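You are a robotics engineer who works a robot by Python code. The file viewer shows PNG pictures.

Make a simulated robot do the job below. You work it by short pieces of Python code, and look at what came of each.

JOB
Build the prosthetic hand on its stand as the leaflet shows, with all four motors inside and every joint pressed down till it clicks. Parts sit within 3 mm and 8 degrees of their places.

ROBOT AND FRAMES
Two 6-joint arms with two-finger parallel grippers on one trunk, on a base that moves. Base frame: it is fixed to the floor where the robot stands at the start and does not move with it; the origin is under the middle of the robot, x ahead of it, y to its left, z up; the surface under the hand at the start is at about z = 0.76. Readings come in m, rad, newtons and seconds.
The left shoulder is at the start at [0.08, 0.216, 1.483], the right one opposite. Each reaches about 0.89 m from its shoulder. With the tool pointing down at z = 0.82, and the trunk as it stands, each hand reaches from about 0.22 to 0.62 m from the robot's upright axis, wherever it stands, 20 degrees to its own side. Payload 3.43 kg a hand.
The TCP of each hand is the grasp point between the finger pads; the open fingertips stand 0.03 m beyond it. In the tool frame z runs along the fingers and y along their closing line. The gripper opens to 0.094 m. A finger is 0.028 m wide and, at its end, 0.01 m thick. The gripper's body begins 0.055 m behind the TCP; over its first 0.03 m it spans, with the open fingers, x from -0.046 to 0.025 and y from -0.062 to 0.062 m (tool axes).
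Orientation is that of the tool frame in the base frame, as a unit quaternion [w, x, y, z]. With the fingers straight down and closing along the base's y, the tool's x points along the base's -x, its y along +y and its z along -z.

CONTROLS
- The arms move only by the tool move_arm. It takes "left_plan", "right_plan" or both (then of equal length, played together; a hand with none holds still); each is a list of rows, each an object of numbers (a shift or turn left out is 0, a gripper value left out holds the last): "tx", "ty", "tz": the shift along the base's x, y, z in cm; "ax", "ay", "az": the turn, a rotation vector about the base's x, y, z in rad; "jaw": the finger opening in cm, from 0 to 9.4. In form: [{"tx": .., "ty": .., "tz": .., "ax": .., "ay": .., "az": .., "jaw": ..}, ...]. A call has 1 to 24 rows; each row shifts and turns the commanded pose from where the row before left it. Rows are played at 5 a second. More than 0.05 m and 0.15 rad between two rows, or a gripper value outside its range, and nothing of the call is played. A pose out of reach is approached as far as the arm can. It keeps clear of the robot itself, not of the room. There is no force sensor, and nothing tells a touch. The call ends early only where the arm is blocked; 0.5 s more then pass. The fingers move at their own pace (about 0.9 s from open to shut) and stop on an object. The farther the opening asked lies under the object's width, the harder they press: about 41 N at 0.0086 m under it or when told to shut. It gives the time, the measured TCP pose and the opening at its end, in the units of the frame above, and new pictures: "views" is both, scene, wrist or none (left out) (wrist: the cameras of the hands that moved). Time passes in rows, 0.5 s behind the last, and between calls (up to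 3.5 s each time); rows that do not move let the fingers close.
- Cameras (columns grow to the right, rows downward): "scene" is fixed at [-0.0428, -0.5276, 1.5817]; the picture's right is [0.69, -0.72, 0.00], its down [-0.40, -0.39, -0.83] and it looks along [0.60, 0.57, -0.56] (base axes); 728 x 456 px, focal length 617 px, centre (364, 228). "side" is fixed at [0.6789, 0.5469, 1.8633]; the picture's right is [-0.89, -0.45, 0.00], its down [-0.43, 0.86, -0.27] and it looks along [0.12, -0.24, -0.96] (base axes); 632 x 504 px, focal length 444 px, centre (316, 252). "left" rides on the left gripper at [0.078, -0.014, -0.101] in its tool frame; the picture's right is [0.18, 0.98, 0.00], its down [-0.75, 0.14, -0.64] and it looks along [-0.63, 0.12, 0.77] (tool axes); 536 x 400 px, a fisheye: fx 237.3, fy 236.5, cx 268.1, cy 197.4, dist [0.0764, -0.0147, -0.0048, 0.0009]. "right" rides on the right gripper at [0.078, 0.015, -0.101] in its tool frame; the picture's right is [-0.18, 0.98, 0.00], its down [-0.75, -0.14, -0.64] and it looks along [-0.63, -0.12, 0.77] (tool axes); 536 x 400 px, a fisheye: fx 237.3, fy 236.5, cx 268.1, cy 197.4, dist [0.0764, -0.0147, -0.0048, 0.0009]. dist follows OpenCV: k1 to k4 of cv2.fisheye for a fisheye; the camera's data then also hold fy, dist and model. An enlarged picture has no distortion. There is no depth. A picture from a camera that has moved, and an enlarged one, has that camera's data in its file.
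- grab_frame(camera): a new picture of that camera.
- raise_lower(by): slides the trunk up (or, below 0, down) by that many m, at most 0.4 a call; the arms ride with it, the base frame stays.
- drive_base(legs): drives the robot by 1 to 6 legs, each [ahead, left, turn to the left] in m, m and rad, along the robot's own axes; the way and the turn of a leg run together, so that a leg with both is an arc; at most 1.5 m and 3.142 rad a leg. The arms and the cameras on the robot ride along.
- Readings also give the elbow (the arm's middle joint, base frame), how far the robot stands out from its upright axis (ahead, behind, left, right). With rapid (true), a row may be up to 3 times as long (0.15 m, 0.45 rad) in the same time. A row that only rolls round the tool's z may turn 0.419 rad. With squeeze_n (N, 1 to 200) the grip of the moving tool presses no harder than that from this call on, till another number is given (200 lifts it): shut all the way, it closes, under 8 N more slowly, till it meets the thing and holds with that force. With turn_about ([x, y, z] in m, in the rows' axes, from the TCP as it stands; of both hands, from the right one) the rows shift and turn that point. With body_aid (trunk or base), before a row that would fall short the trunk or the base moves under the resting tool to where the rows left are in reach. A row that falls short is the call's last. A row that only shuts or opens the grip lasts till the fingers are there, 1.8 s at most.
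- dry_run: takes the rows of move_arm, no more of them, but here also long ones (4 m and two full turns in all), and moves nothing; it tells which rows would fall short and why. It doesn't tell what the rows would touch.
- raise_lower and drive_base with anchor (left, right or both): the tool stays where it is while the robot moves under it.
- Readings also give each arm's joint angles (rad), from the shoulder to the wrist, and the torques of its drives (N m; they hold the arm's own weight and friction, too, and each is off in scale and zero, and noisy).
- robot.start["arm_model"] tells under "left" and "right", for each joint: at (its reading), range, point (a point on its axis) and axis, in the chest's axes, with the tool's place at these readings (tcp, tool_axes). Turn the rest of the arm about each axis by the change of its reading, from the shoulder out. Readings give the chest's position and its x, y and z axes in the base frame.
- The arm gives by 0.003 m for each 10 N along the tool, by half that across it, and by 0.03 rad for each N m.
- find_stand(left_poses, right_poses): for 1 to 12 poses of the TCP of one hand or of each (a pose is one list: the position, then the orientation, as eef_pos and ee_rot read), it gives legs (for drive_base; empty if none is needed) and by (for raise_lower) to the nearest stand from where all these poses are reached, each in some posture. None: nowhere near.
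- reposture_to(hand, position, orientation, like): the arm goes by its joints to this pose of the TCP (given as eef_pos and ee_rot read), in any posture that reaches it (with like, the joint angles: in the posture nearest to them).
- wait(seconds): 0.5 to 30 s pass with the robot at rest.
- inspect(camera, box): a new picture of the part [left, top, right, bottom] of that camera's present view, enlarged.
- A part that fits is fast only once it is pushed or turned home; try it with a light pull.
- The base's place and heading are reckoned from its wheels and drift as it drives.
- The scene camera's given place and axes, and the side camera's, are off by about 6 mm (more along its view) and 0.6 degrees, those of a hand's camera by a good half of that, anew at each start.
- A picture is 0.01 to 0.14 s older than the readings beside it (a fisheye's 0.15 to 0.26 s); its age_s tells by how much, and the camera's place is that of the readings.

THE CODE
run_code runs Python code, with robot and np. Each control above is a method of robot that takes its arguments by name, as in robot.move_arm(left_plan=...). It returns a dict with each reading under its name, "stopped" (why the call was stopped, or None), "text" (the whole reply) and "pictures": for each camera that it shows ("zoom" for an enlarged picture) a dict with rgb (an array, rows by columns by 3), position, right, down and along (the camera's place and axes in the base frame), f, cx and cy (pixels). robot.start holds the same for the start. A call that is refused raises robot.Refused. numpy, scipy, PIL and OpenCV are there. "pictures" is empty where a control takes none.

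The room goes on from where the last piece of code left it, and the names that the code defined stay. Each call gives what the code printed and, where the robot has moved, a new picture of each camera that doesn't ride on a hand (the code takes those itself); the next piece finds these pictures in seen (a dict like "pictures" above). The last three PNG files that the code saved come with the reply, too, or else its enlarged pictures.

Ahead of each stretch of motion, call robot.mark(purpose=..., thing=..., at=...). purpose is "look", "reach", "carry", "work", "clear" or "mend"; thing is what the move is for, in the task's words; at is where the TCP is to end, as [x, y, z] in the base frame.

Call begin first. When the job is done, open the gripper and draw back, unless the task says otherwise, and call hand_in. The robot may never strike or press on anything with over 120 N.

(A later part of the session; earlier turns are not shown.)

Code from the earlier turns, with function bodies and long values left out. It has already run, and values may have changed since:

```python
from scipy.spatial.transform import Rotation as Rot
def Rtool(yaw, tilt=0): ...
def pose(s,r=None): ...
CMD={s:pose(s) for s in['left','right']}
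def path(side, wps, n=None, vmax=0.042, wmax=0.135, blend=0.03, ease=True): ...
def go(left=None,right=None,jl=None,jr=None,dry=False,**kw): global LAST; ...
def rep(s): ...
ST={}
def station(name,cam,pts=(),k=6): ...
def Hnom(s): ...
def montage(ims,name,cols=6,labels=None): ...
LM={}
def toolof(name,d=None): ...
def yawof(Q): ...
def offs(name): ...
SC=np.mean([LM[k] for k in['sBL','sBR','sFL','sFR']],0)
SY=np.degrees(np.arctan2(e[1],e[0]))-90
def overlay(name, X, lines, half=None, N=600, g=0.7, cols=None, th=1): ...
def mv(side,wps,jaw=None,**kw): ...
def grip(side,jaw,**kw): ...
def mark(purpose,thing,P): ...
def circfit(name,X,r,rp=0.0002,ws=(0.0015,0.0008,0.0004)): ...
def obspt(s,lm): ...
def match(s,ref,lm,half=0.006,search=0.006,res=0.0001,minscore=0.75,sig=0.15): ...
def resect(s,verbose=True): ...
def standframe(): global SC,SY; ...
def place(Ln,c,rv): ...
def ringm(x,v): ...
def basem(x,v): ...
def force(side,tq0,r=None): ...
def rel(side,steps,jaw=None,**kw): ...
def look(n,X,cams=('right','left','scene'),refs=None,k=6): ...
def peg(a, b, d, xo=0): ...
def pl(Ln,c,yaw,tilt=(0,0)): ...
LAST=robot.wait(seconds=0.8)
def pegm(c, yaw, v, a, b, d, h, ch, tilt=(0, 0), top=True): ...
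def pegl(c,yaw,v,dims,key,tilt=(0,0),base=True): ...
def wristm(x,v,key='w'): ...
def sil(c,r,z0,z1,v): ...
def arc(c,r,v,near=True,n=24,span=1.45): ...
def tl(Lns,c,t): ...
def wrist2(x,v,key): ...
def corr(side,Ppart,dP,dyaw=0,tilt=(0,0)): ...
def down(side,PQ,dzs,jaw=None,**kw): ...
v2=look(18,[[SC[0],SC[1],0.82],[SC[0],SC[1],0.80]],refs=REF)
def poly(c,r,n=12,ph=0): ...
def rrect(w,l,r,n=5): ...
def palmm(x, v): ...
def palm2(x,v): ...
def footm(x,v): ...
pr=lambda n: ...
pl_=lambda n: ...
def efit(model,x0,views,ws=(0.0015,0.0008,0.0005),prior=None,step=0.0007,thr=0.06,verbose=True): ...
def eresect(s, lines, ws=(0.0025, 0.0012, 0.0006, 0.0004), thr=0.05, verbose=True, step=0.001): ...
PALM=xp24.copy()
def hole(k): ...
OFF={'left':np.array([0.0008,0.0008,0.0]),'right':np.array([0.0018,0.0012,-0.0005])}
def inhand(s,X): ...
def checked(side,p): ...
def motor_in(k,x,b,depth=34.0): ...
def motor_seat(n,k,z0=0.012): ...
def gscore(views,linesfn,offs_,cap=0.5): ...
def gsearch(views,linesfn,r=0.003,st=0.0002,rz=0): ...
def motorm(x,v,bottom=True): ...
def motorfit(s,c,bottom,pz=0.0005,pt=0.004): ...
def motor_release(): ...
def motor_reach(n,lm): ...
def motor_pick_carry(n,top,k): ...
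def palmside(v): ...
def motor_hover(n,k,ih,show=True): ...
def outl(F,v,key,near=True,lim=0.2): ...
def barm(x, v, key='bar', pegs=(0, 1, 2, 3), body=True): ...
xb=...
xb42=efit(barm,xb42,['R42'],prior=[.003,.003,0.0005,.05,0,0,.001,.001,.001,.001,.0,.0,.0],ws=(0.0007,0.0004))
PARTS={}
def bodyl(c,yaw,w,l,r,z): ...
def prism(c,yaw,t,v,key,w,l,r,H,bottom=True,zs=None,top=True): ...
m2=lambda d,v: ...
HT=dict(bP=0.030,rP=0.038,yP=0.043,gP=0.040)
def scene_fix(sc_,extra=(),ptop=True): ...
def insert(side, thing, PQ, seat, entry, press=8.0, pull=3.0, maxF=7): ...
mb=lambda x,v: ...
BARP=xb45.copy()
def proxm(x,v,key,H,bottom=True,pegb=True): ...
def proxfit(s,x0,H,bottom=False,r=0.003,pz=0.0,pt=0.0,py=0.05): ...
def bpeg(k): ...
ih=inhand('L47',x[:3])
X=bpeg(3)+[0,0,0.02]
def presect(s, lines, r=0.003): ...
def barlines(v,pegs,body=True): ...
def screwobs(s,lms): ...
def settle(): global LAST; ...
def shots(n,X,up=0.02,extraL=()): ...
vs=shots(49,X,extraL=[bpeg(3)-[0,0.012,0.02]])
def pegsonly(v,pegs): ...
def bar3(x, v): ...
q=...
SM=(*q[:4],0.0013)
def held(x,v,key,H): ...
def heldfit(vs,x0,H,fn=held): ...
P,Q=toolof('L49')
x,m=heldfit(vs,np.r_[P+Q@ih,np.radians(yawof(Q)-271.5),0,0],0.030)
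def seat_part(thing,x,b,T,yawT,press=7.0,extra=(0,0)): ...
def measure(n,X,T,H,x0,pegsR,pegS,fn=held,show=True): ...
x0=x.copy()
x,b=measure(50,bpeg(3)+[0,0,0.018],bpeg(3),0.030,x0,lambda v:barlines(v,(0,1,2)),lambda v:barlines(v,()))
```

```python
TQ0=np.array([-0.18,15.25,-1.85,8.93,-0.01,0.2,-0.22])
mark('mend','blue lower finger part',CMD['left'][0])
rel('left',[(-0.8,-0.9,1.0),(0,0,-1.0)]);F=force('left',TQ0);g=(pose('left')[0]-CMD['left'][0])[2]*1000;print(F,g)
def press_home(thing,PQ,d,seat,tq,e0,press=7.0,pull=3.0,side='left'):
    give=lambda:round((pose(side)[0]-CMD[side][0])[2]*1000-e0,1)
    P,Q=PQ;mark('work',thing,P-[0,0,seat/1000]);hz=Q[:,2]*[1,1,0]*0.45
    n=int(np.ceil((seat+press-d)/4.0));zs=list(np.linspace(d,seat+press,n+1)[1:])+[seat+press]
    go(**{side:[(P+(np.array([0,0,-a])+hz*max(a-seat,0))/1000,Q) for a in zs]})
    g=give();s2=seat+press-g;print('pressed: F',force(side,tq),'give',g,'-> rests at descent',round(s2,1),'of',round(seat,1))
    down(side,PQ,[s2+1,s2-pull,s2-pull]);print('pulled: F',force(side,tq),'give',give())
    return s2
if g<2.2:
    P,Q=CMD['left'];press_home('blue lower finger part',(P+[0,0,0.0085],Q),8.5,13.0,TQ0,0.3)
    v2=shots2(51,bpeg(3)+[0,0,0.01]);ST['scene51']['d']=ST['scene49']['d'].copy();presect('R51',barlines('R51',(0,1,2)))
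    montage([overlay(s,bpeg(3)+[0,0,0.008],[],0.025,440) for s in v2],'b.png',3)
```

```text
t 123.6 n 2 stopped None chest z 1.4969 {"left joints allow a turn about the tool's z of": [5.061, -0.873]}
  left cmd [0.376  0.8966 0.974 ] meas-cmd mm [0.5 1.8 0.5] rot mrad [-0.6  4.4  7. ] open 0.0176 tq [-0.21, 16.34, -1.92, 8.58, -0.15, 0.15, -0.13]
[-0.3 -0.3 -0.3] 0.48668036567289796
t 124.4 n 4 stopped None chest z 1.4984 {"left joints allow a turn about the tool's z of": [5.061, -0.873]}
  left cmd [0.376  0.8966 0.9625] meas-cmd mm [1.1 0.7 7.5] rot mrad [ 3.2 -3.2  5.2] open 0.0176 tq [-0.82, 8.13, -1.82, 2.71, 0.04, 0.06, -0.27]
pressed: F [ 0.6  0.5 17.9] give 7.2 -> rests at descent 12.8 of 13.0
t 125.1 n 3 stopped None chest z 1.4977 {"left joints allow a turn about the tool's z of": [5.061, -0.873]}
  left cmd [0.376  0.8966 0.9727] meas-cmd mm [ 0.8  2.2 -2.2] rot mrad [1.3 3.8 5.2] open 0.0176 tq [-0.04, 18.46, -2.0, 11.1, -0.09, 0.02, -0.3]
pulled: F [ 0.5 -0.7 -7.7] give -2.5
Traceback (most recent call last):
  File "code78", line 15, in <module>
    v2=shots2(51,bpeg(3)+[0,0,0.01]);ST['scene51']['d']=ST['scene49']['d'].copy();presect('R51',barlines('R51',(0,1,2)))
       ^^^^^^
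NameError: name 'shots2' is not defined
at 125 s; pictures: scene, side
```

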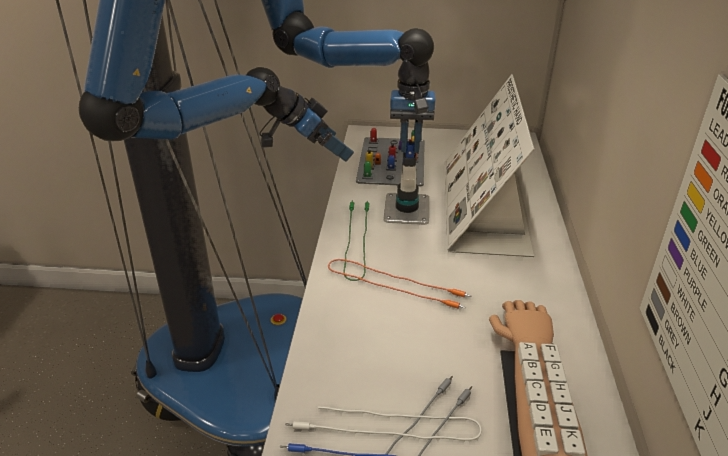

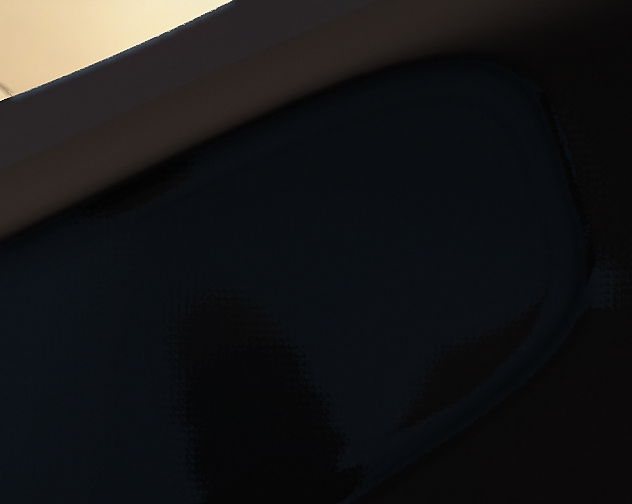

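```python
def shots2(n,X):
    station('scene%d'%n,'scene',[X-[0,0,0.005]]);station('R%d'%n,'right',[X,bpeg(1),PALM[:3]-[0,-0.05,0.02]]);ST['scene%d'%n]['d']=ST['scene49']['d'].copy();return ['scene%d'%n,'R%d'%n]
v2=shots2(51,bpeg(3)+[0,0,0.01])
ims=[overlay(s,bpeg(3)+[0,0,0.008],[],0.025,400) for s in v2]
def release(thing,lift,jaw=3.4,relax=0.003):
    P0,Q0=CMD['left'];mark('clear',thing,P0+[0,0,lift])
    go(left=[(P0-[0,0,relax],Q0)],jl=jaw)
    if LAST['left_opening']*100<jaw-0.5: grip('left',jaw)
def travel(side,p,jaw=None):
    p=list(p)
    if len(p)>24:
        k=len(p)-24 if len(p)<28 else len(p)//2
        go(**{side:checked(side,p[:k]),'j'+side[0]:jaw});p=p[k:]
    return go(**{side:checked(side,p),'j'+side[0]:jaw})
def soft(p,k=2):
    # land gently: halve the last step twice, then rest
    (P1,Q1),(P2,Q2)=p[-2],p[-1]
    return p[:-1]+[(P1+(P2-P1)*0.75,Q2),(P2,Q2)]+[(P2,Q2)]*k
NAME=dict(bP='blue lower finger part',gP='green lower finger part',yP='yellow lower finger part',rP='red lower finger part')
XO=0.003
def prox_reach(n,k,lift=0.034):
    x0=PARTS[k];P0,Q0=CMD['left'];Q=Rtool(90+np.degrees(x0[3]));H=x0[:3]+[0,XO,0.050]-OFF['left'];mark('reach',NAME[k],H-[0,0,0.037])
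    y0=yawof(Q0);wps=[(P0+[0,0,lift],None)]
    if y0>200: wps+=[([0.375,1.06,0.99],Rtool(190)),(H+[0,-0.01,0.035],Rtool(100))]
    else: wps+=[([0.375*0.6+0.4*H[0],1.04,P0[2]+lift-0.02],Q),(H+[0,-0.005,0.03],None)]
    travel('left',soft(path('left',wps+[(H,Q)],blend=0.025,wmax=0.146),1),3.4)
    s='L%d'%n;station(s,'left',[x0[:3]-[0,0,0.014]],k=4.8)
    x,m=proxfit(s,x0,HT[k]);print(k,'moved mm',np.round((x[:3]-x0[:3])*1000,1),np.degrees(x[3]))
    assert np.linalg.norm(x[:3]-x0[:3])<0.0035
    return overlay(s,x[:3]-[0,0,0.012],m(x,s),0.03,400)
def prox_pick_carry(n,k,j):
    x0=PARTS[k];Ht=HT[k];G=x0[:3]+[0,XO,0.0134]-OFF['left'];mark('reach',NAME[k],G)
    mv('left',[(G,None)],vmax=0.016);r=grip('left',0);assert 0.014<r['left_opening']<0.021
    ih=np.array([-XO,0,0.0134]);Q=Rtool(90+np.degrees(BARP[3]));H=bpeg(j)+[0,0,Ht+0.009+0.0035]-Q@ih-[0.0005,-0.0003,0]
    mark('carry',NAME[k],H-[0,0,0.0125])
    travel('left',soft(path('left',[([G[0],G[1],0.885],None),([H[0],1.04,H[2]+0.016],Q),(H+[0,0.004,0.012],None),(H,None)],blend=0.025)))
    return np.r_[bpeg(j)+[0,0,Ht+0.0125],BARP[3],0,0]
release(NAME['bP'],0.034)
ims.append(prox_reach(52,'gP'))
montage(ims,'a.png',3)
x0=prox_pick_carry(53,'gP',2)
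x,b=measure(54,bpeg(2)+[0,0,0.022],bpeg(2),0.040,x0,lambda v:barlines(v,(0,1,2)),lambda v:barlines(v,()))
```

```text
t 125.9 n 1 stopped None chest z 1.4978 {"left joints allow a turn about the tool's z of": [5.061, -0.873]}
  left cmd [0.376  0.8966 0.9697] meas-cmd mm [0.7 2.2 0.3] rot mrad [ 0.6  1.9 -3.7] open 0.0335 tq [-0.81, 16.13, -1.93, 8.44, -0.06, 0.09, -0.17]
t 127.1 n 3 stopped None chest z 1.4978 {"left joints allow a turn about the tool's z of": [4.712, -1.222]}
  left cmd [0.3758 0.9229 1.0015] meas-cmd mm [-0.7  2.7  1.1] rot mrad [ 2.7  1.  -4.9] open 0.0335 tq [-1.16, 15.13, -1.95, 7.48, -0.2, 0.09, -0.24]
t 132.0 n 24 stopped None chest z 1.4978 {"left joints allow a turn about the tool's z of": [0.873, -4.887]}
  left cmd [0.3755 1.2881 0.8563] meas-cmd mm [-0.2  1.3  1.3] rot mrad [-5.7  2.   1.5] open 0.0335 tq [-1.23, 15.65, -2.06, 8.3, -0.18, 0.15, -0.19]
search [0.  0.6 0. ] 97.9 next 95.1
{'L52': (149, 135)}
gP moved mm [-0.1  0.5  0. ] 0.6919305829637388
t 133.1 n 4 stopped None chest z 1.4978 {"left joints allow a turn about the tool's z of": [0.873, -4.887]}
  left cmd [0.3755 1.2881 0.8197] meas-cmd mm [0.3 1.7 1.9] rot mrad [-5.7  2.   3.4] open 0.0335 tq [-0.7, 16.15, -1.82, 7.47, -0.09, 0.02, -0.16]
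t 133.9 n 1 stopped None chest z 1.4978 {"left joints allow a turn about the tool's z of": [0.873, -4.887]}
  left cmd [0.3755 1.2881 0.8197] meas-cmd mm [-0.2  1.5  1.7] rot mrad [-5.7  2.   3.4] open 0.0179 tq [-0.94, 17.12, -2.12, 7.54, -0.09, 0.1, -0.17]
t 137.3 n 16 stopped None chest z 1.4978 {"left joints allow a turn about the tool's z of": [1.745, -4.014]}
  left cmd [0.3754 0.9223 0.9908] meas-cmd mm [ 1.2  1.3 -0.1] rot mrad [ 1.9 -0.6 -1.7] open 0.0179 tq [-0.09, 15.9, -1.73, 7.86, -0.13, 0.17, -0.27]
scene54 d [ 0.  -0.  -0.  -0.2 -0.2 -0.3] 38 37
R54 d [-0.6 -0.6 -0.2  0.9  0.4 -0.9] 236 220
search [ 0.8  0.6 -2.4] 167.0 next 158.5
search [-1.  2.  0.] 41.9 next 39.4
{'L54': (88, 74), 'scene54': (128, 116), 'R54': (102, 100)}
[ 0.3768  0.9195  0.9751  0.0336  0.0022  0.0041 -0.0017  0.0017  0.0021] 1.92 bottom-peg [ 0.6  0.6 10.2]
at 137 s; pictures: scene, side, a.png, b.png
```

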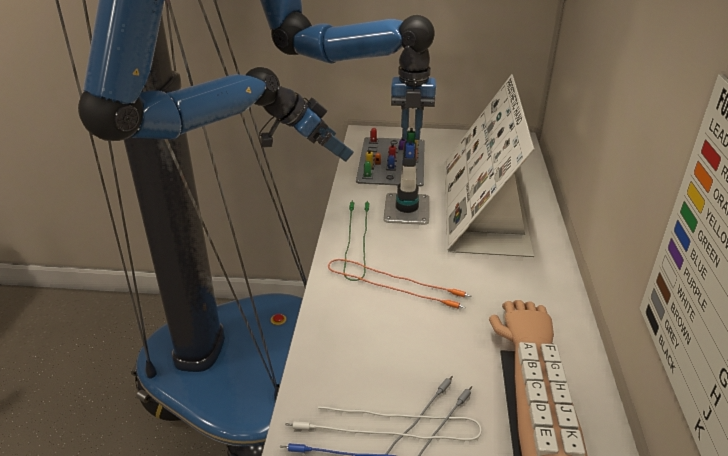

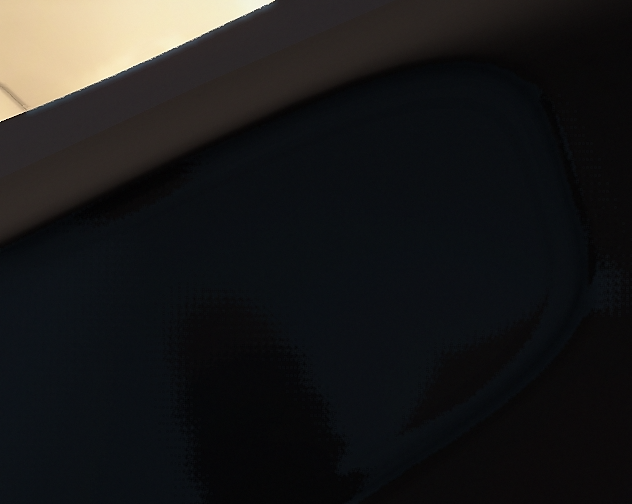

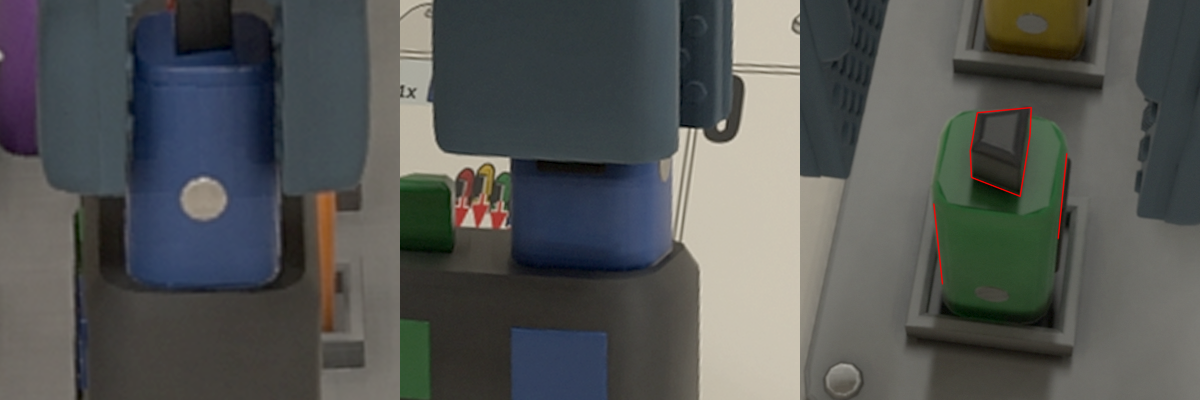

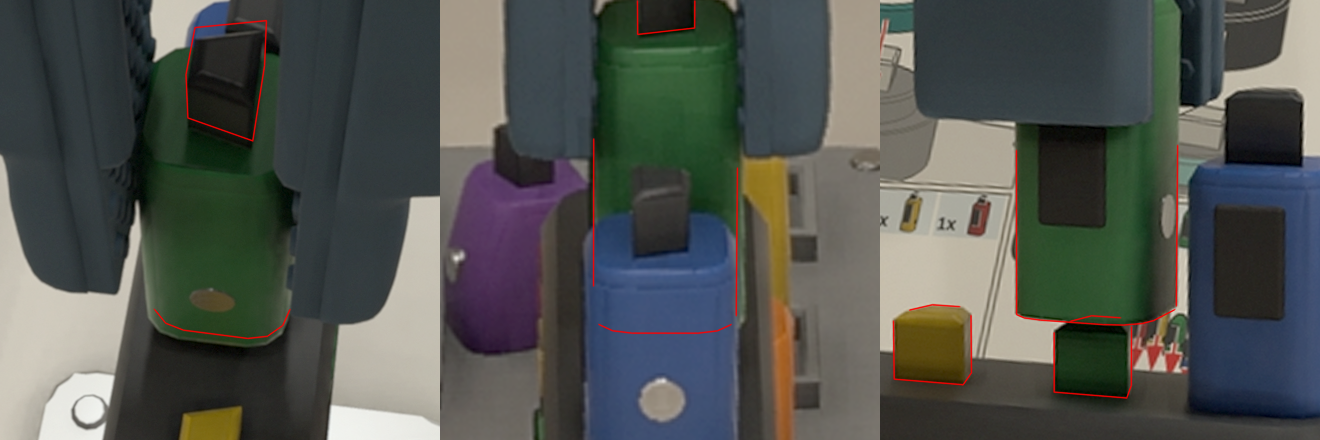

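```python
def seat_part(thing,b,T,dyaw=0,press=7.0,gain=0.85):
    tq=np.array(LAST['left_joint torques']);e0=(pose('left')[0]-CMD['left'][0])[2]*1000
    give=lambda:round((pose('left')[0]-CMD['left'][0])[2]*1000-e0,1)
    d=T-b;PQ=corr('left',b,[d[0]*gain,d[1]*gain,0],dyaw);seat=-d[2]*1000;entry=seat-9.0
    global PEND;PEND=dict(tq=tq,e0=e0,seat=seat,z0=PQ[0][2],thing=thing)
    mark('carry',thing,PQ[0]-[0,0,seat/1000]);dd=entry+5.0
    down('left',PQ,[max(entry-1.5,0),entry+1.5,dd]);F=force('left',tq);print('entered: F',F,'give',give())
    if F[2]>4.5 and give()>1.5 or give()>3: print('STUCK at the entry');return False
    press_home(thing,PQ,dd,seat,tq,e0,press);return True
ok=seat_part(NAME['gP'],b,bpeg(2))
v2=shots2(55,bpeg(2)+[0,0,0.01]);montage([overlay('R55',bpeg(2)+[0,0,0.008],[],0.028,440)],'a.png',3)
```

```text
t 138.3 n 3 stopped None chest z 1.4978 {"left joints allow a turn about the tool's z of": [1.745, -4.014]}
  left cmd [0.3749 0.9217 0.9847] meas-cmd mm [1.8 1.4 1.1] rot mrad [ 1.9 -0.6 -1.7] open 0.0179 tq [-0.98, 14.7, -1.64, 8.51, -0.11, 0.23, -0.17]
entered: F [ 0.6  0.8 -0.2] give 1.3
t 139.3 n 4 stopped None chest z 1.4981 {"left joints allow a turn about the tool's z of": [1.745, -4.014]}
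  left cmd [0.3749 0.9217 0.9737] meas-cmd mm [0.1 1.3 8.9] rot mrad [-1.9  0.6 -1.7] open 0.0179 tq [-0.09, 7.54, -1.49, 2.73, -0.11, 0.57, -0.3]
pressed: F [-1.3  0.6 18.8] give 9.1 -> rests at descent 8.1 of 10.2
t 140.4 n 3 stopped None chest z 1.4975 {"left joints allow a turn about the tool's z of": [1.745, -4.014]}
  left cmd [0.3749 0.9217 0.9858] meas-cmd mm [0.2 0.6 0.1] rot mrad [-0.6 -1.9 -1.7] open 0.0179 tq [-0.94, 14.51, -1.86, 8.61, 0.01, -0.02, -0.23]
pulled: F [ 1.8  0.6 -1.2] give 0.3
at 140 s; pictures: scene, side, a.png
```

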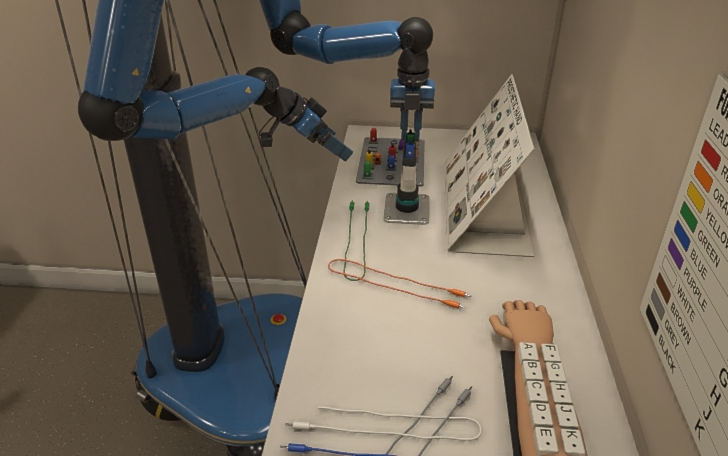

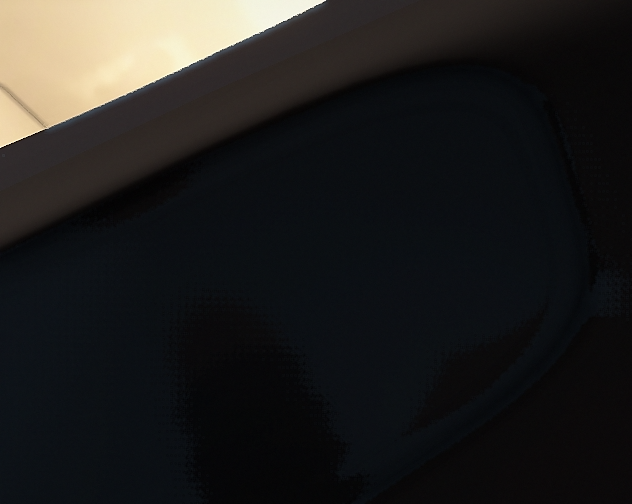

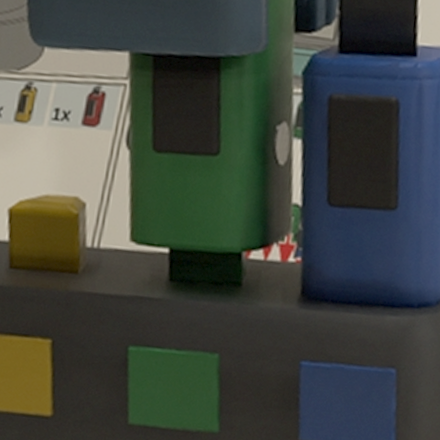

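```python
P,Q=CMD['left'];tq=PEND['tq'];mark('work',NAME['gP'],[P[0],P[1],0.9806])
go(left=[(np.array([P[0],P[1],z]),Q) for z in(0.981,0.976,0.972,0.9695,0.9695,0.9695)]);print('F',force('left',tq),'z',pose('left')[0][2])
v2=shots2(56,bpeg(2)+[0,0,0.01]);montage([overlay('R56',bpeg(2)+[0,0,0.008],[],0.028,440)],'a.png',3)
```

```text
t 141.6 n 6 stopped None chest z 1.4976 {"left joints allow a turn about the tool's z of": [1.745, -4.014]}
  left cmd [0.3749 0.9217 0.9695] meas-cmd mm [-0.6  0.3 10. ] rot mrad [ 0.6 -4.4  0.9] open 0.0179 tq [-1.79, 4.54, -1.82, 0.0, 0.36, 0.62, -0.26]
F [-0.5  3.6 27.1] z 0.9795
at 142 s; pictures: scene, side, a.png
```

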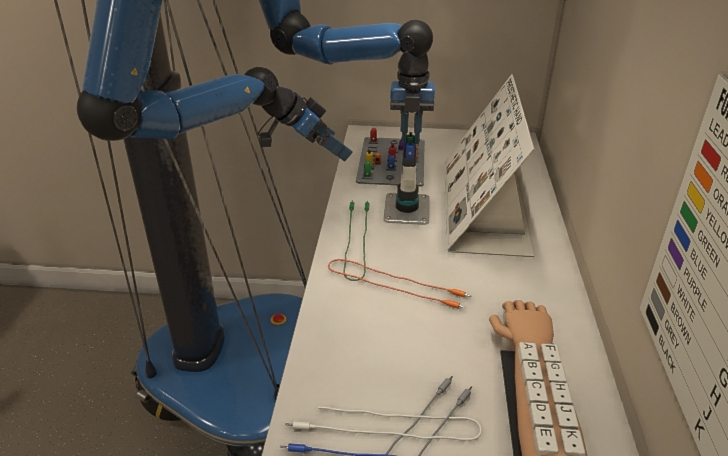

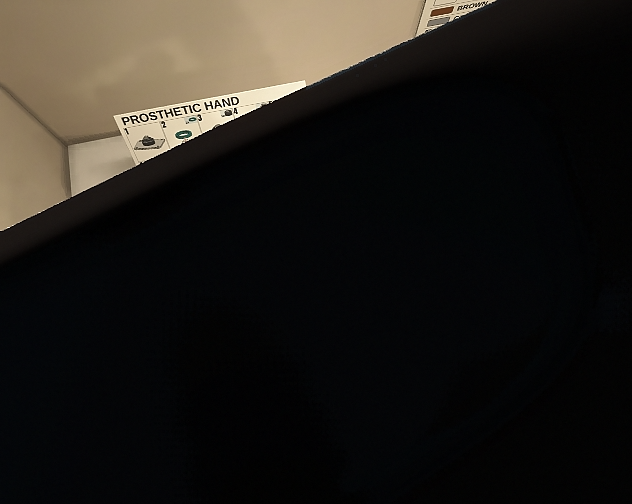

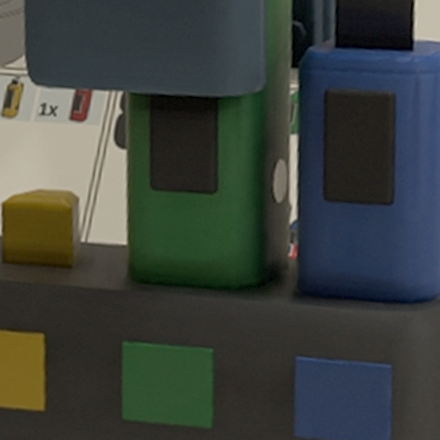

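```python
go(left=[(np.array([P[0],P[1],z]),Q) for z in(0.978,0.9828,0.9828)]);F=force('left',tq);g=(pose('left')[0][2]-0.9828)*1000;print('F',F,'give',g)
assert F[2]<-3.5 or g<-2
def press_home(thing,PQ,d,seat,tq,e0,press=10.0,pull=3.0,side='left'):
    give=lambda:round((pose(side)[0]-CMD[side][0])[2]*1000-e0,1)
    P,Q=PQ;mark('work',thing,P-[0,0,seat/1000]);hz=Q[:,2]*[1,1,0]*0.45
    at_=lambda a:(P+(np.array([0,0,-a])+hz*max(a-seat,0))/1000,Q)
    n=int(np.ceil((seat+press-d)/4.0));go(**{side:[at_(a) for a in list(np.linspace(d,seat+press,n+1)[1:])+[seat+press]]})
    g=give();s2=seat+press-g;print('pressed: F',force(side,tq),'give',g,'-> rests at descent',round(s2,1),'of',round(seat,1))
    if s2<seat-1.3:
        press+=4;go(**{side:[at_(seat+press-2),at_(seat+press),at_(seat+press)]});g=give();s2=seat+press-g;print('pressed more: F',force(side,tq),'give',g,'-> rests at descent',round(s2,1))
    down(side,PQ,[s2+1,s2-pull,s2-pull]);F=force(side,tq);g=give();print('pulled: F',F,'give',g)
    return bool(F[2]<-3.5 or g<-2.0)
def seat_part(thing,b,T,dyaw=0,press=10.0,gain=0.9):
    tq=np.array(LAST['left_joint torques']);e0=(pose('left')[0]-CMD['left'][0])[2]*1000
    give=lambda:round((pose('left')[0]-CMD['left'][0])[2]*1000-e0,1)
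    d=T-b;PQ=corr('left',b,[d[0]*gain,d[1]*gain,0],dyaw);seat=-d[2]*1000;entry=seat-9.0
    global PEND;PEND=dict(tq=tq,e0=e0,seat=seat,z0=PQ[0][2],thing=thing)
    mark('carry',thing,PQ[0]-[0,0,seat/1000]);dd=entry+5.0
    down('left',PQ,[max(entry-1.5,0),entry+1.5,dd]);F=force('left',tq);print('entered: F',F,'give',give())
    if F[2]>4.5 and give()>1.5 or give()>3: print('STUCK at the entry');return False
    return press_home(thing,PQ,dd,seat,tq,e0,press)
release(NAME['gP'],0.034)
im=prox_reach(57,'yP')
station('L57','left',[[0.279,1.153,0.785],[0.262,1.073,0.795],[0.32,1.127,0.79],LM['tFR']],k=5.5)
station('R57','right',[[SC[0],SC[1],0.81],[SC[0],SC[1],0.835],bpeg(2)+[0,0,0.025],bpeg(1),PALM[:3]+[0,0.06,-0.035],LM['sFR'],LM['sFL']]);station('scene57','scene',[bpeg(2)+[0,0,0.01]])
montage([im,overlay('R57',[SC[0],SC[1],0.812],[],0.036,400,g=0.6)],'a.png',3)
x0=prox_pick_carry(58,'yP',1)
x,b=measure(59,bpeg(1)+[0,0,0.022],bpeg(1),0.043,x0,lambda v:barlines(v,(0,1)),lambda v:barlines(v,()))
```

```text
t 142.3 n 3 stopped None chest z 1.4961 {"left joints allow a turn about the tool's z of": [1.745, -4.014]}
  left cmd [0.3749 0.9217 0.9828] meas-cmd mm [-0.3  0.7 -3.2] rot mrad [-0.6 -1.9  2.7] open 0.0179 tq [-0.87, 17.34, -1.86, 9.39, -0.19, 0.25, -0.26]
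F [ 0.   0.6 -4.1] give -3.1999999999999806
t 143.1 n 1 stopped None chest z 1.4973 {"left joints allow a turn about the tool's z of": [1.745, -4.014]}
  left cmd [0.3749 0.9217 0.9798] meas-cmd mm [-1.   1.2  1.5] rot mrad [-1.3 -3.8  2.7] open 0.0337 tq [-1.3, 14.36, -1.88, 8.55, -0.11, -0.02, -0.19]
t 145.6 n 12 stopped None chest z 1.4973 {"left joints allow a turn about the tool's z of": [1.222, -4.538]}
  left cmd [0.2594 1.1275 0.8588] meas-cmd mm [1.2 1.  1.6] rot mrad [ 1.2 -2.5 -4.1] open 0.0337 tq [-0.71, 6.22, -2.06, 7.6, -0.25, 0.18, -0.24]
search [-0.2  1.2  0. ] 111.0 next 108.0
{'L57': (156, 131)}
yP moved mm [-0.2  1.2  0. ] -0.08603541549211341
t 146.8 n 4 stopped None chest z 1.4973 {"left joints allow a turn about the tool's z of": [1.222, -4.538]}
  left cmd [0.2594 1.1275 0.8222] meas-cmd mm [0.6 2.  0.3] rot mrad [ 1.9 -0.6 -3.4] open 0.0337 tq [-0.97, 6.84, -1.83, 8.25, -0.1, 0.18, -0.21]
t 147.5 n 1 stopped None chest z 1.4973 {"left joints allow a turn about the tool's z of": [1.222, -4.538]}
  left cmd [0.2594 1.1275 0.8222] meas-cmd mm [0.6 0.8 1.1] rot mrad [ 1.9 -0.6 -3.4] open 0.018 tq [-0.76, 6.23, -2.06, 7.57, -0.04, 0.06, -0.22]
t 150.6 n 14 stopped None chest z 1.4973 {"left joints allow a turn about the tool's z of": [1.745, -4.189]}
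  left cmd [0.3745 0.9447 0.9939] meas-cmd mm [1.1 1.8 0.4] rot mrad [-1.3  2.5  0.9] open 0.018 tq [-0.67, 14.07, -2.14, 7.52, -0.12, 0.08, -0.21]
scene59 d [ 0.1 -0.  -0.  -0.2 -0.2 -0.3] 38 38
R59 d [-0.1 -0.9 -1.2 -0.2  1.8 -1.4] 177 173
search [ 0.4  1.2 -0.9] 189.9 next 181.4
search [1. 2. 0.] 43.7 next 40.8
{'L59': (92, 84), 'scene59': (146, 117), 'R59': (112, 106)}
[0.3757 0.9426 0.9795 0.0473 0.0022 0.0025 0.0004 0.0014 0.0003] 2.71 bottom-peg [ 0.4  1.2 11.5]
at 151 s; pictures: scene, side, a.png, b.png
```

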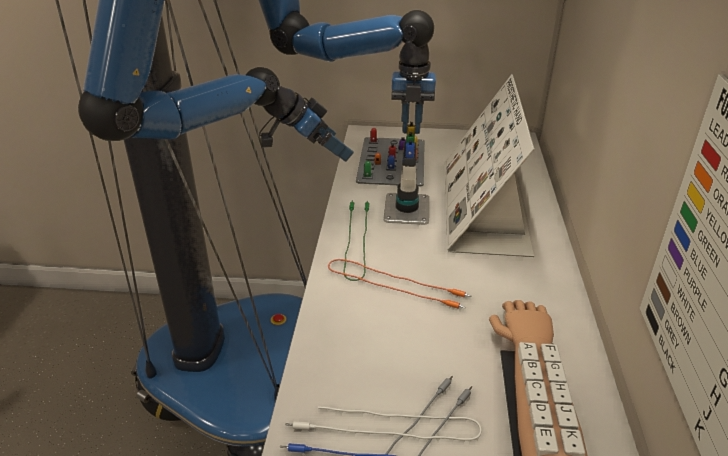

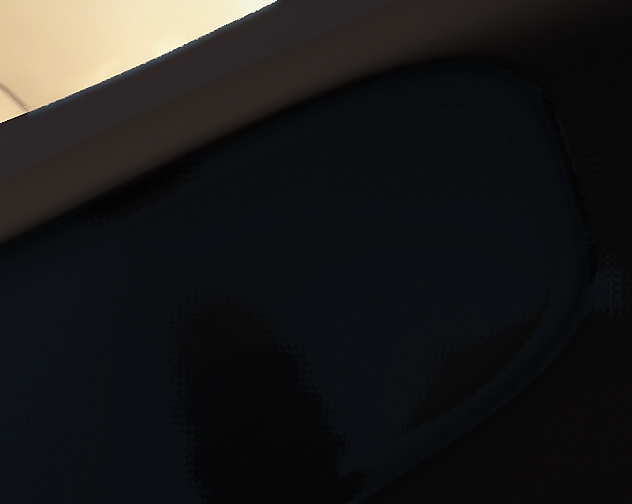

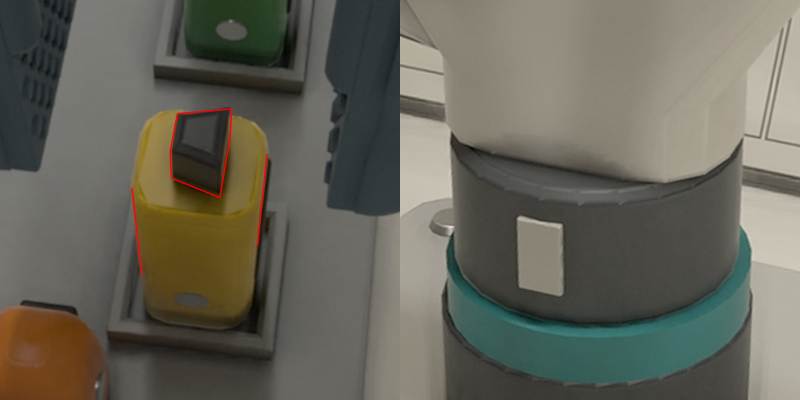

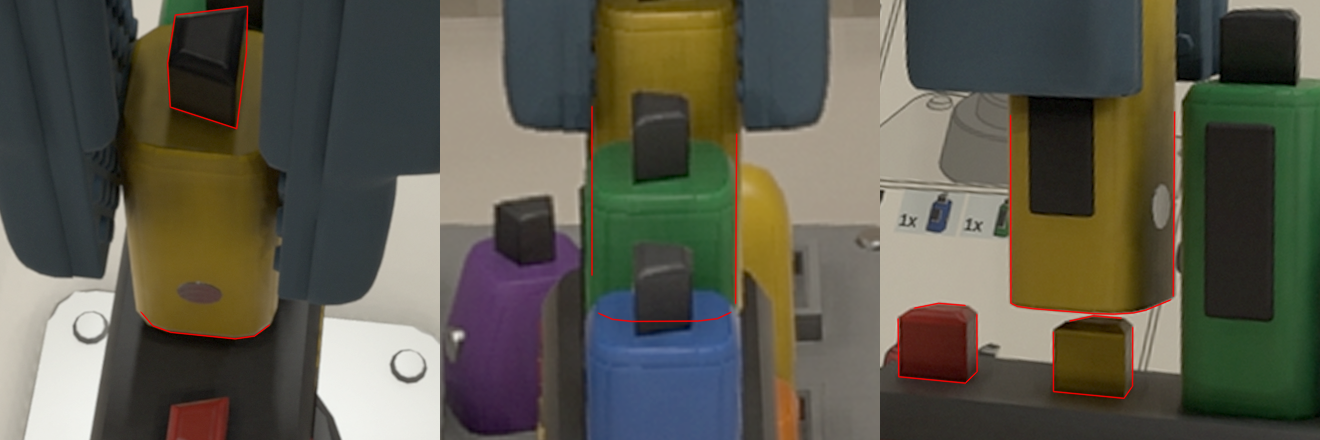

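```python
ok=seat_part(NAME['yP'],b,bpeg(1));print(ok)
v2=shots2(60,bpeg(1)+[0,0,0.01]);ims=[overlay('R60',bpeg(1)+[0,0,0.008],[],0.028,400)]
if ok:
    release(NAME['yP'],0.034)
    ims.append(prox_reach(61,'rP'))
    station('L61','left',[[0.279,1.153,0.785],[0.32,1.127,0.79],[0.378,1.185,0.785],[0.345,1.25,0.785],[0.378,1.234,0.79]],k=5.5)
    x0=prox_pick_carry(62,'rP',0)
    x,b=measure(63,bpeg(0)+[0,0,0.022],bpeg(0),0.038,x0,lambda v:barlines(v,(0,)),lambda v:barlines(v,()))
montage(ims,'a.png',3)
```

```text
t 151.5 n 3 stopped None chest z 1.4973 {"left joints allow a turn about the tool's z of": [1.745, -4.189]}
  left cmd [0.3741 0.9436 0.9864] meas-cmd mm [0.6 1.2 1.6] rot mrad [-3.2  3.2  0.9] open 0.018 tq [-0.34, 13.31, -2.13, 7.79, -0.08, 0.14, -0.22]
entered: F [-0.1 -0.2  0.2] give 1.2
t 152.6 n 5 stopped None chest z 1.4976 {"left joints allow a turn about the tool's z of": [1.745, -4.189]}
  left cmd [0.3741 0.9436 0.9724] meas-cmd mm [ 0.3  1.2 10.9] rot mrad [ 3.2 -3.2  0.9] open 0.018 tq [-2.11, 4.54, -1.8, -0.02, 0.88, 0.73, -0.22]
pressed: F [-1.4  5.2 25.9] give 10.5 -> rests at descent 11.0 of 11.5
t 153.3 n 3 stopped None chest z 1.4972 {"left joints allow a turn about the tool's z of": [1.745, -4.189]}
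  left cmd [0.3741 0.9436 0.9859] meas-cmd mm [ 0.5  1.4 -2.6] rot mrad [ 1.3 -2.5 -1.7] open 0.018 tq [-0.75, 17.11, -1.85, 10.7, 0.17, 0.0, -0.16]
pulled: F [ 0.9  0.7 -9.5] give -3.0
True
t 154.1 n 1 stopped None chest z 1.4974 {"left joints allow a turn about the tool's z of": [1.745, -4.189]}
  left cmd [0.3741 0.9436 0.9829] meas-cmd mm [0.5 1.2 0.5] rot mrad [ 0.6 -4.4 -1.7] open 0.0338 tq [-0.41, 13.67, -2.17, 8.25, -0.11, 0.07, -0.24]
t 156.6 n 12 stopped None chest z 1.4974 {"left joints allow a turn about the tool's z of": [1.047, -4.712]}
  left cmd [0.3181 1.1815 0.8541] meas-cmd mm [ 0.6  2.4 -0.4] rot mrad [-0.6 -1.9 -0.6] open 0.0338 tq [-0.73, 10.15, -2.21, 8.39, -0.23, 0.14, -0.15]
search [-1.6  1.6  0. ] 98.3 next 93.1
{'L61': (145, 139)}
rP moved mm [-1.6  1.6  0. ] 1.959916390136586
t 157.7 n 4 stopped None chest z 1.4974 {"left joints allow a turn about the tool's z of": [1.047, -4.712]}
  left cmd [0.3181 1.1815 0.8175] meas-cmd mm [-0.7  0.4  1.1] rot mrad [-1.3 -3.8 -0.6] open 0.0338 tq [-0.49, 10.58, -2.15, 8.22, -0.05, 0.08, -0.2]
t 158.7 n 1 stopped None chest z 1.4974 {"left joints allow a turn about the tool's z of": [1.047, -4.712]}
  left cmd [0.3181 1.1815 0.8175] meas-cmd mm [-0.5  0.5  1. ] rot mrad [-1.3 -3.8 -0.6] open 0.0174 tq [-1.11, 10.69, -1.85, 8.07, -0.13, 0.1, -0.18]
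t 161.6 n 13 stopped None chest z 1.4974 {"left joints allow a turn about the tool's z of": [1.745, -4.189]}
  left cmd [0.3736 0.9672 0.9889] meas-cmd mm [1.2 0.7 0.5] rot mrad [-1.9  0.6  2.7] open 0.0174 tq [-1.31, 13.29, -2.01, 8.62, -0.12, 0.15, -0.2]
scene63 d [ 0.1 -0.  -0.  -0.2 -0.2 -0.3] 38 38
R63 d [-0.  -0.3 -0.3  0.2  0.5 -0.5] 134 132
search [ 1.   1.2 -1.2] 163.5 next 159.3
search [-0.4  2.   0. ] 60.8 next 42.3
{'L63': (99, 93), 'scene63': (143, 129), 'R63': (93, 86)}
[ 0.3752  0.9649  0.9745  0.0709  0.0027  0.0005 -0.0014  0.0014  0.0008] 4.06 bottom-peg [ 0.9  1.1 11.4]
at 162 s; pictures: scene, side, b.png, a.png
```

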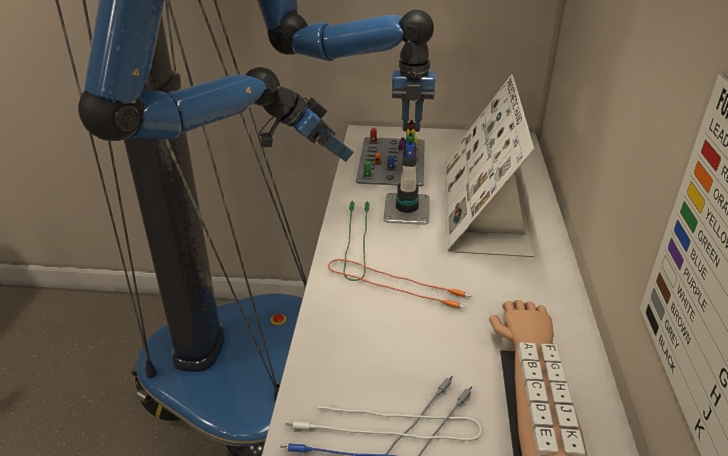

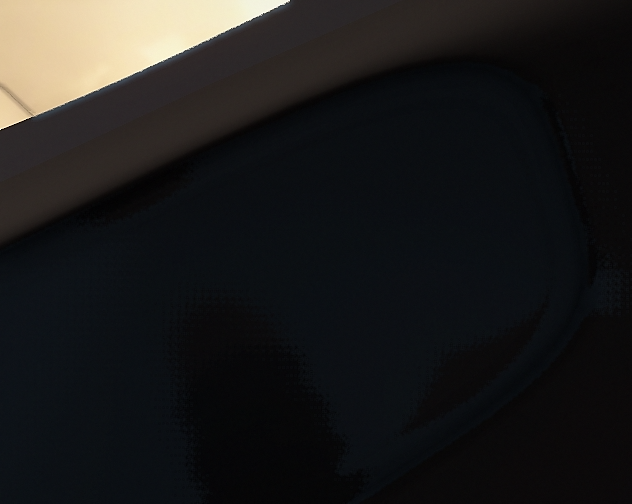

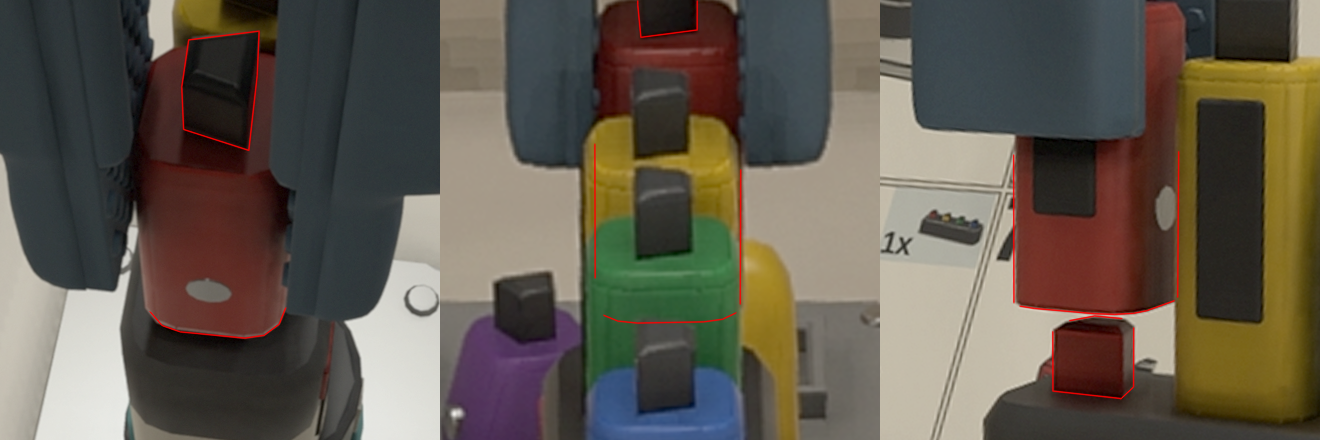

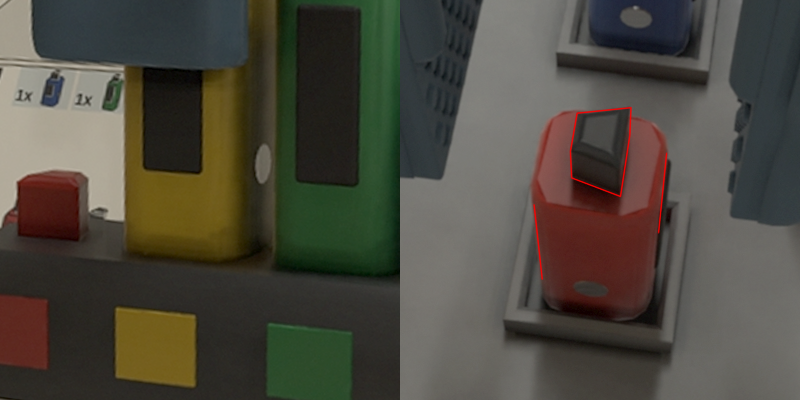

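```python
ok=seat_part(NAME['rP'],b,bpeg(0),dyaw=np.radians(-1.0));print(ok)
v2=shots2(64,bpeg(0)+[0,0,0.01]);ims=[overlay('R64',bpeg(0)+[0,0,0.008],[],0.028,400)]
montage(ims,'a.png',3)
GR=lambda i,j:LM['m1']*[1,1,0]+Rot.from_euler('z',SY,degrees=True).apply([0.06*i,0.0524*j,0])+[0,0,0.766]
TIPS=dict(bT=GR(0,1),gT=GR(-1,0),yT=GR(1,3),rT=GR(-1,4));print(TIPS,GR(0,2),GR(1,4),GR(-1,1),GR(1,2))
def tipl(c,yaw,hs): return [pl(rrect(0.0182,0.0182,0.0049,4)+[0,0,h],c,yaw) for h in hs]
montage([overlay(s,TIPS[k]+[0,0,0.022],tipl(TIPS[k],np.radians(SY),(0,0.02,0.03))+[np.array([TIPS[k]+[-0.01,0,h],TIPS[k]+[0.01,0,h]]) for h in(0.04,0.05)],0.032,330,g=0.7) for s,k in[('scene1','rT'),('scene1','gT'),('scene1','yT'),('scene1','bT'),('L46','rT'),('L57','gT'),('L61','bT'),('L61','yT')]],'b.png',4)
```

```text
t 162.6 n 3 stopped None chest z 1.4974 {"left joints allow a turn about the tool's z of": [1.745, -4.189]}
  left cmd [0.3728 0.9663 0.9815] meas-cmd mm [-0.2  2.4  0.6] rot mrad [-1.9  0.6  1.2] open 0.0174 tq [-0.62, 13.44, -1.77, 8.22, -0.06, 0.09, -0.22]
entered: F [-0.1 -0.5  0.5] give 0.1
t 163.8 n 5 stopped None chest z 1.4974 {"left joints allow a turn about the tool's z of": [1.745, -4.189]}
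  left cmd [0.3728 0.9663 0.9675] meas-cmd mm [ 0.6  1.5 10.1] rot mrad [-4.5 -6.9  1.2] open 0.0174 tq [-2.0, 4.79, -2.01, 0.41, 0.53, 0.4, -0.14]
pressed: F [-0.9  3.1 25.3] give 9.6 -> rests at descent 11.8 of 11.4
t 164.6 n 3 stopped None chest z 1.4976 {"left joints allow a turn about the tool's z of": [1.745, -4.189]}
  left cmd [0.3728 0.9663 0.9801] meas-cmd mm [0.1 1.5 0.4] rot mrad [0.  0.  1.2] open 0.0174 tq [-1.0, 14.05, -2.08, 8.89, -0.12, 0.12, -0.23]
pulled: F [-0.1 -0.3 -1.3] give -0.1
False
{'bT': array([0.3202, 1.1268, 0.766 ]), 'gT': array([0.2616, 1.0728, 0.766 ]), 'yT': array([0.3773, 1.2332, 0.766 ]), 'rT': array([0.256 , 1.2824, 0.766 ])} [0.3188 1.1792 0.766 ] [0.3759 1.2856 0.766 ] [0.2602 1.1252 0.766 ] [0.3787 1.1808 0.766 ]
at 165 s; pictures: scene, side, a.png, b.png
```

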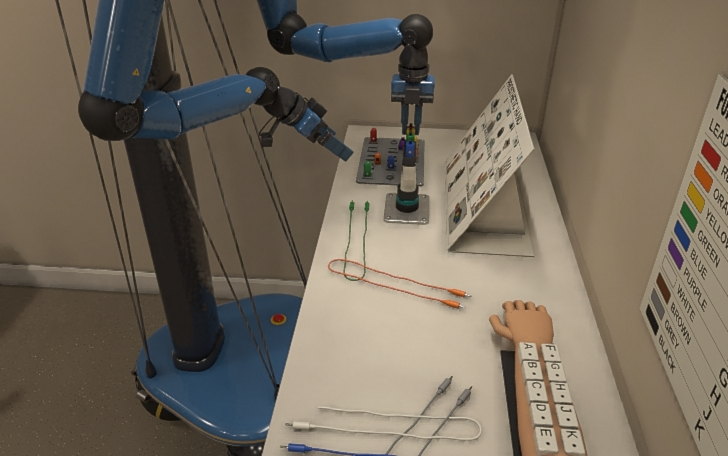

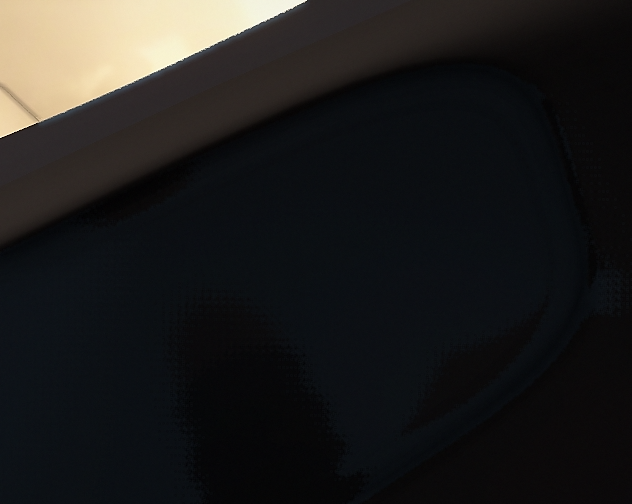

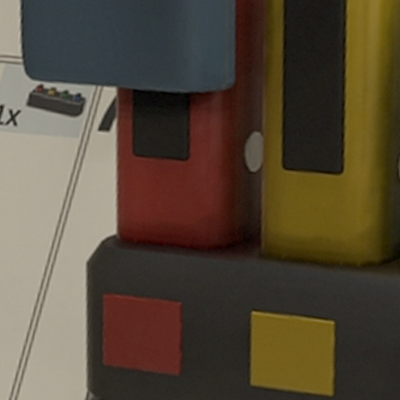

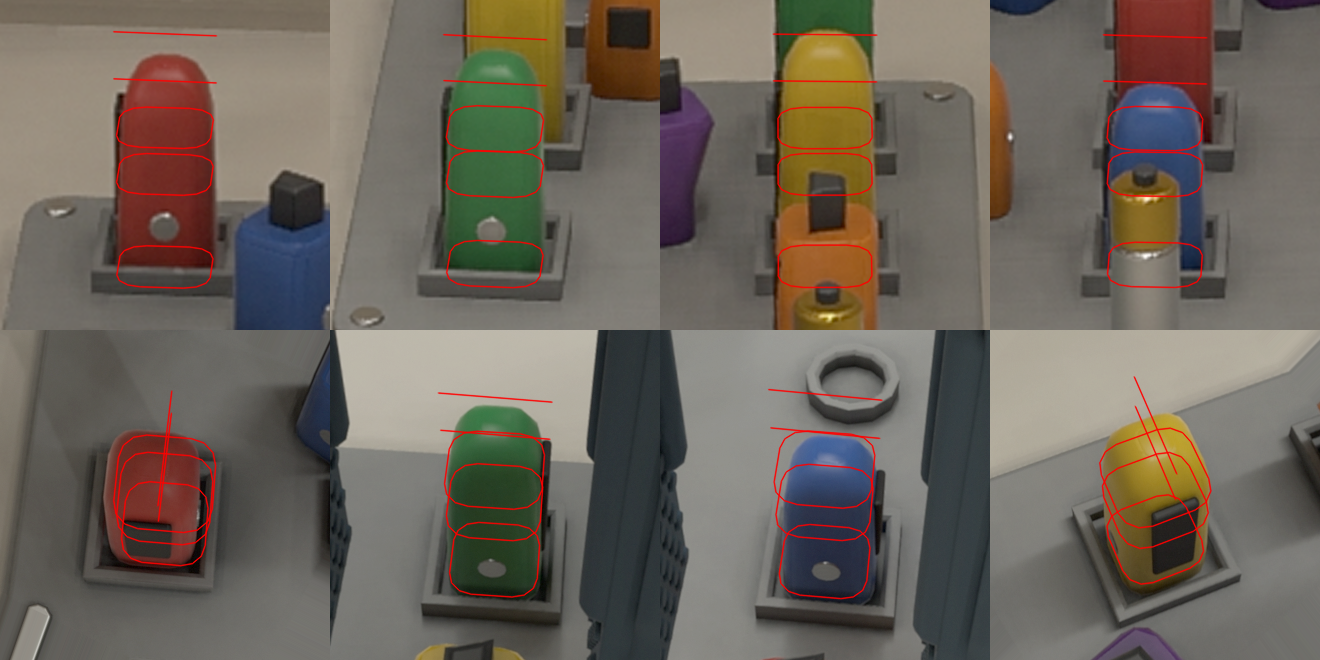

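```python
settle();rep('left');print(force('left',PEND['tq']))
v2=shots2(65,bpeg(0)+[0,0,0.01]);presect('R65',barlines('R65',()))
Ls=lambda v:prism(bpeg(0)+[0,0,0.038],BARP[3],(0,0),v,'r65',0.0182,0.0182,0.0049,0.038)
montage([overlay(s,bpeg(0)+[0,0,0.008],[],0.025,440) for s in('R64','R65')]+[overlay('R65',bpeg(0)+[0,0,0.008],Ls('R65'),0.025,440)],'a.png',3)
```

```text
left cmd [0.3728 0.9663 0.9801] meas-cmd mm [0.8 1.6 0.2] rot mrad [0.  0.  1.2] open 0.0174 tq [-0.67, 14.38, -1.94, 8.6, -0.06, 0.1, -0.16]
[-0.2 -0.4 -1. ]
R65 d [ 0.1 -0.5 -0.4  0.2  0.5 -0.9] 92 92
at 165 s; pictures: scene, side, a.png
```

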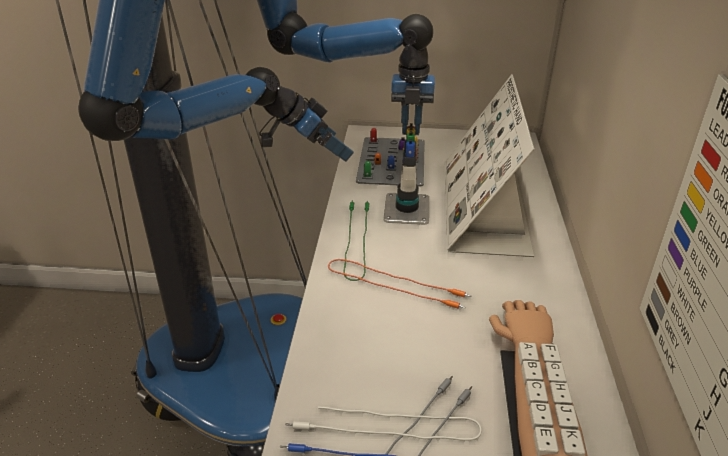

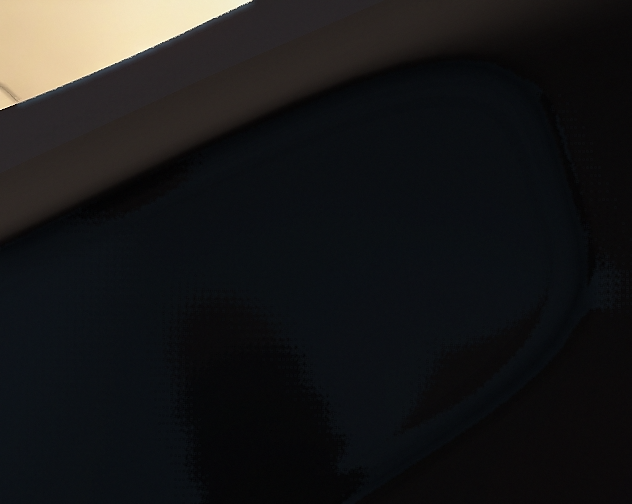

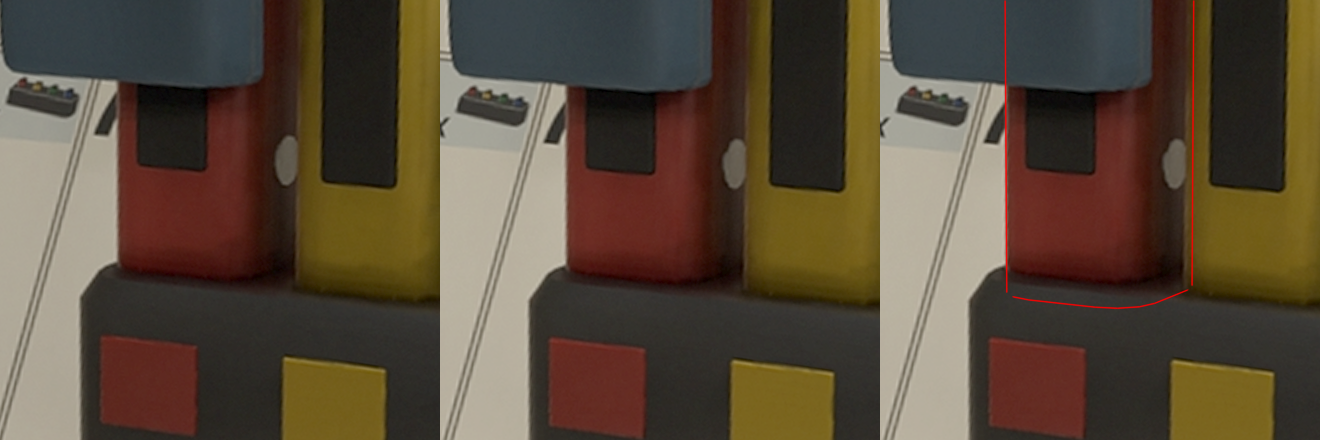

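```python
station('R65','right',[bpeg(2)+[0,0,0.005],bpeg(3)+[0,0,0.02]])
KS=['rP','yP','gP','bP']
def seated(v,js=(0,1,2,3)): return sum([prism(bpeg(j)+[0,0,HT[KS[j]]],BARP[3],(0,0),v,('s',j),0.0182,0.0182,0.0049,HT[KS[j]])[:-2]+pegl(bpeg(j)+[0,0,HT[KS[j]]],BARP[3],v,SM,('s',j)) for j in js],[])
montage([overlay('R65',bpeg(1)+[0,-0.01,0.015],seated('R65')+barlines('R65',()),0.045,900),overlay('R59',bpeg(1)+[0,-0.01,0.015],seated('R59',(2,3))+barlines('R59',(0,1)),0.045,900)],'a.png',3)
```

```text
at 165 s; pictures: a.png
```

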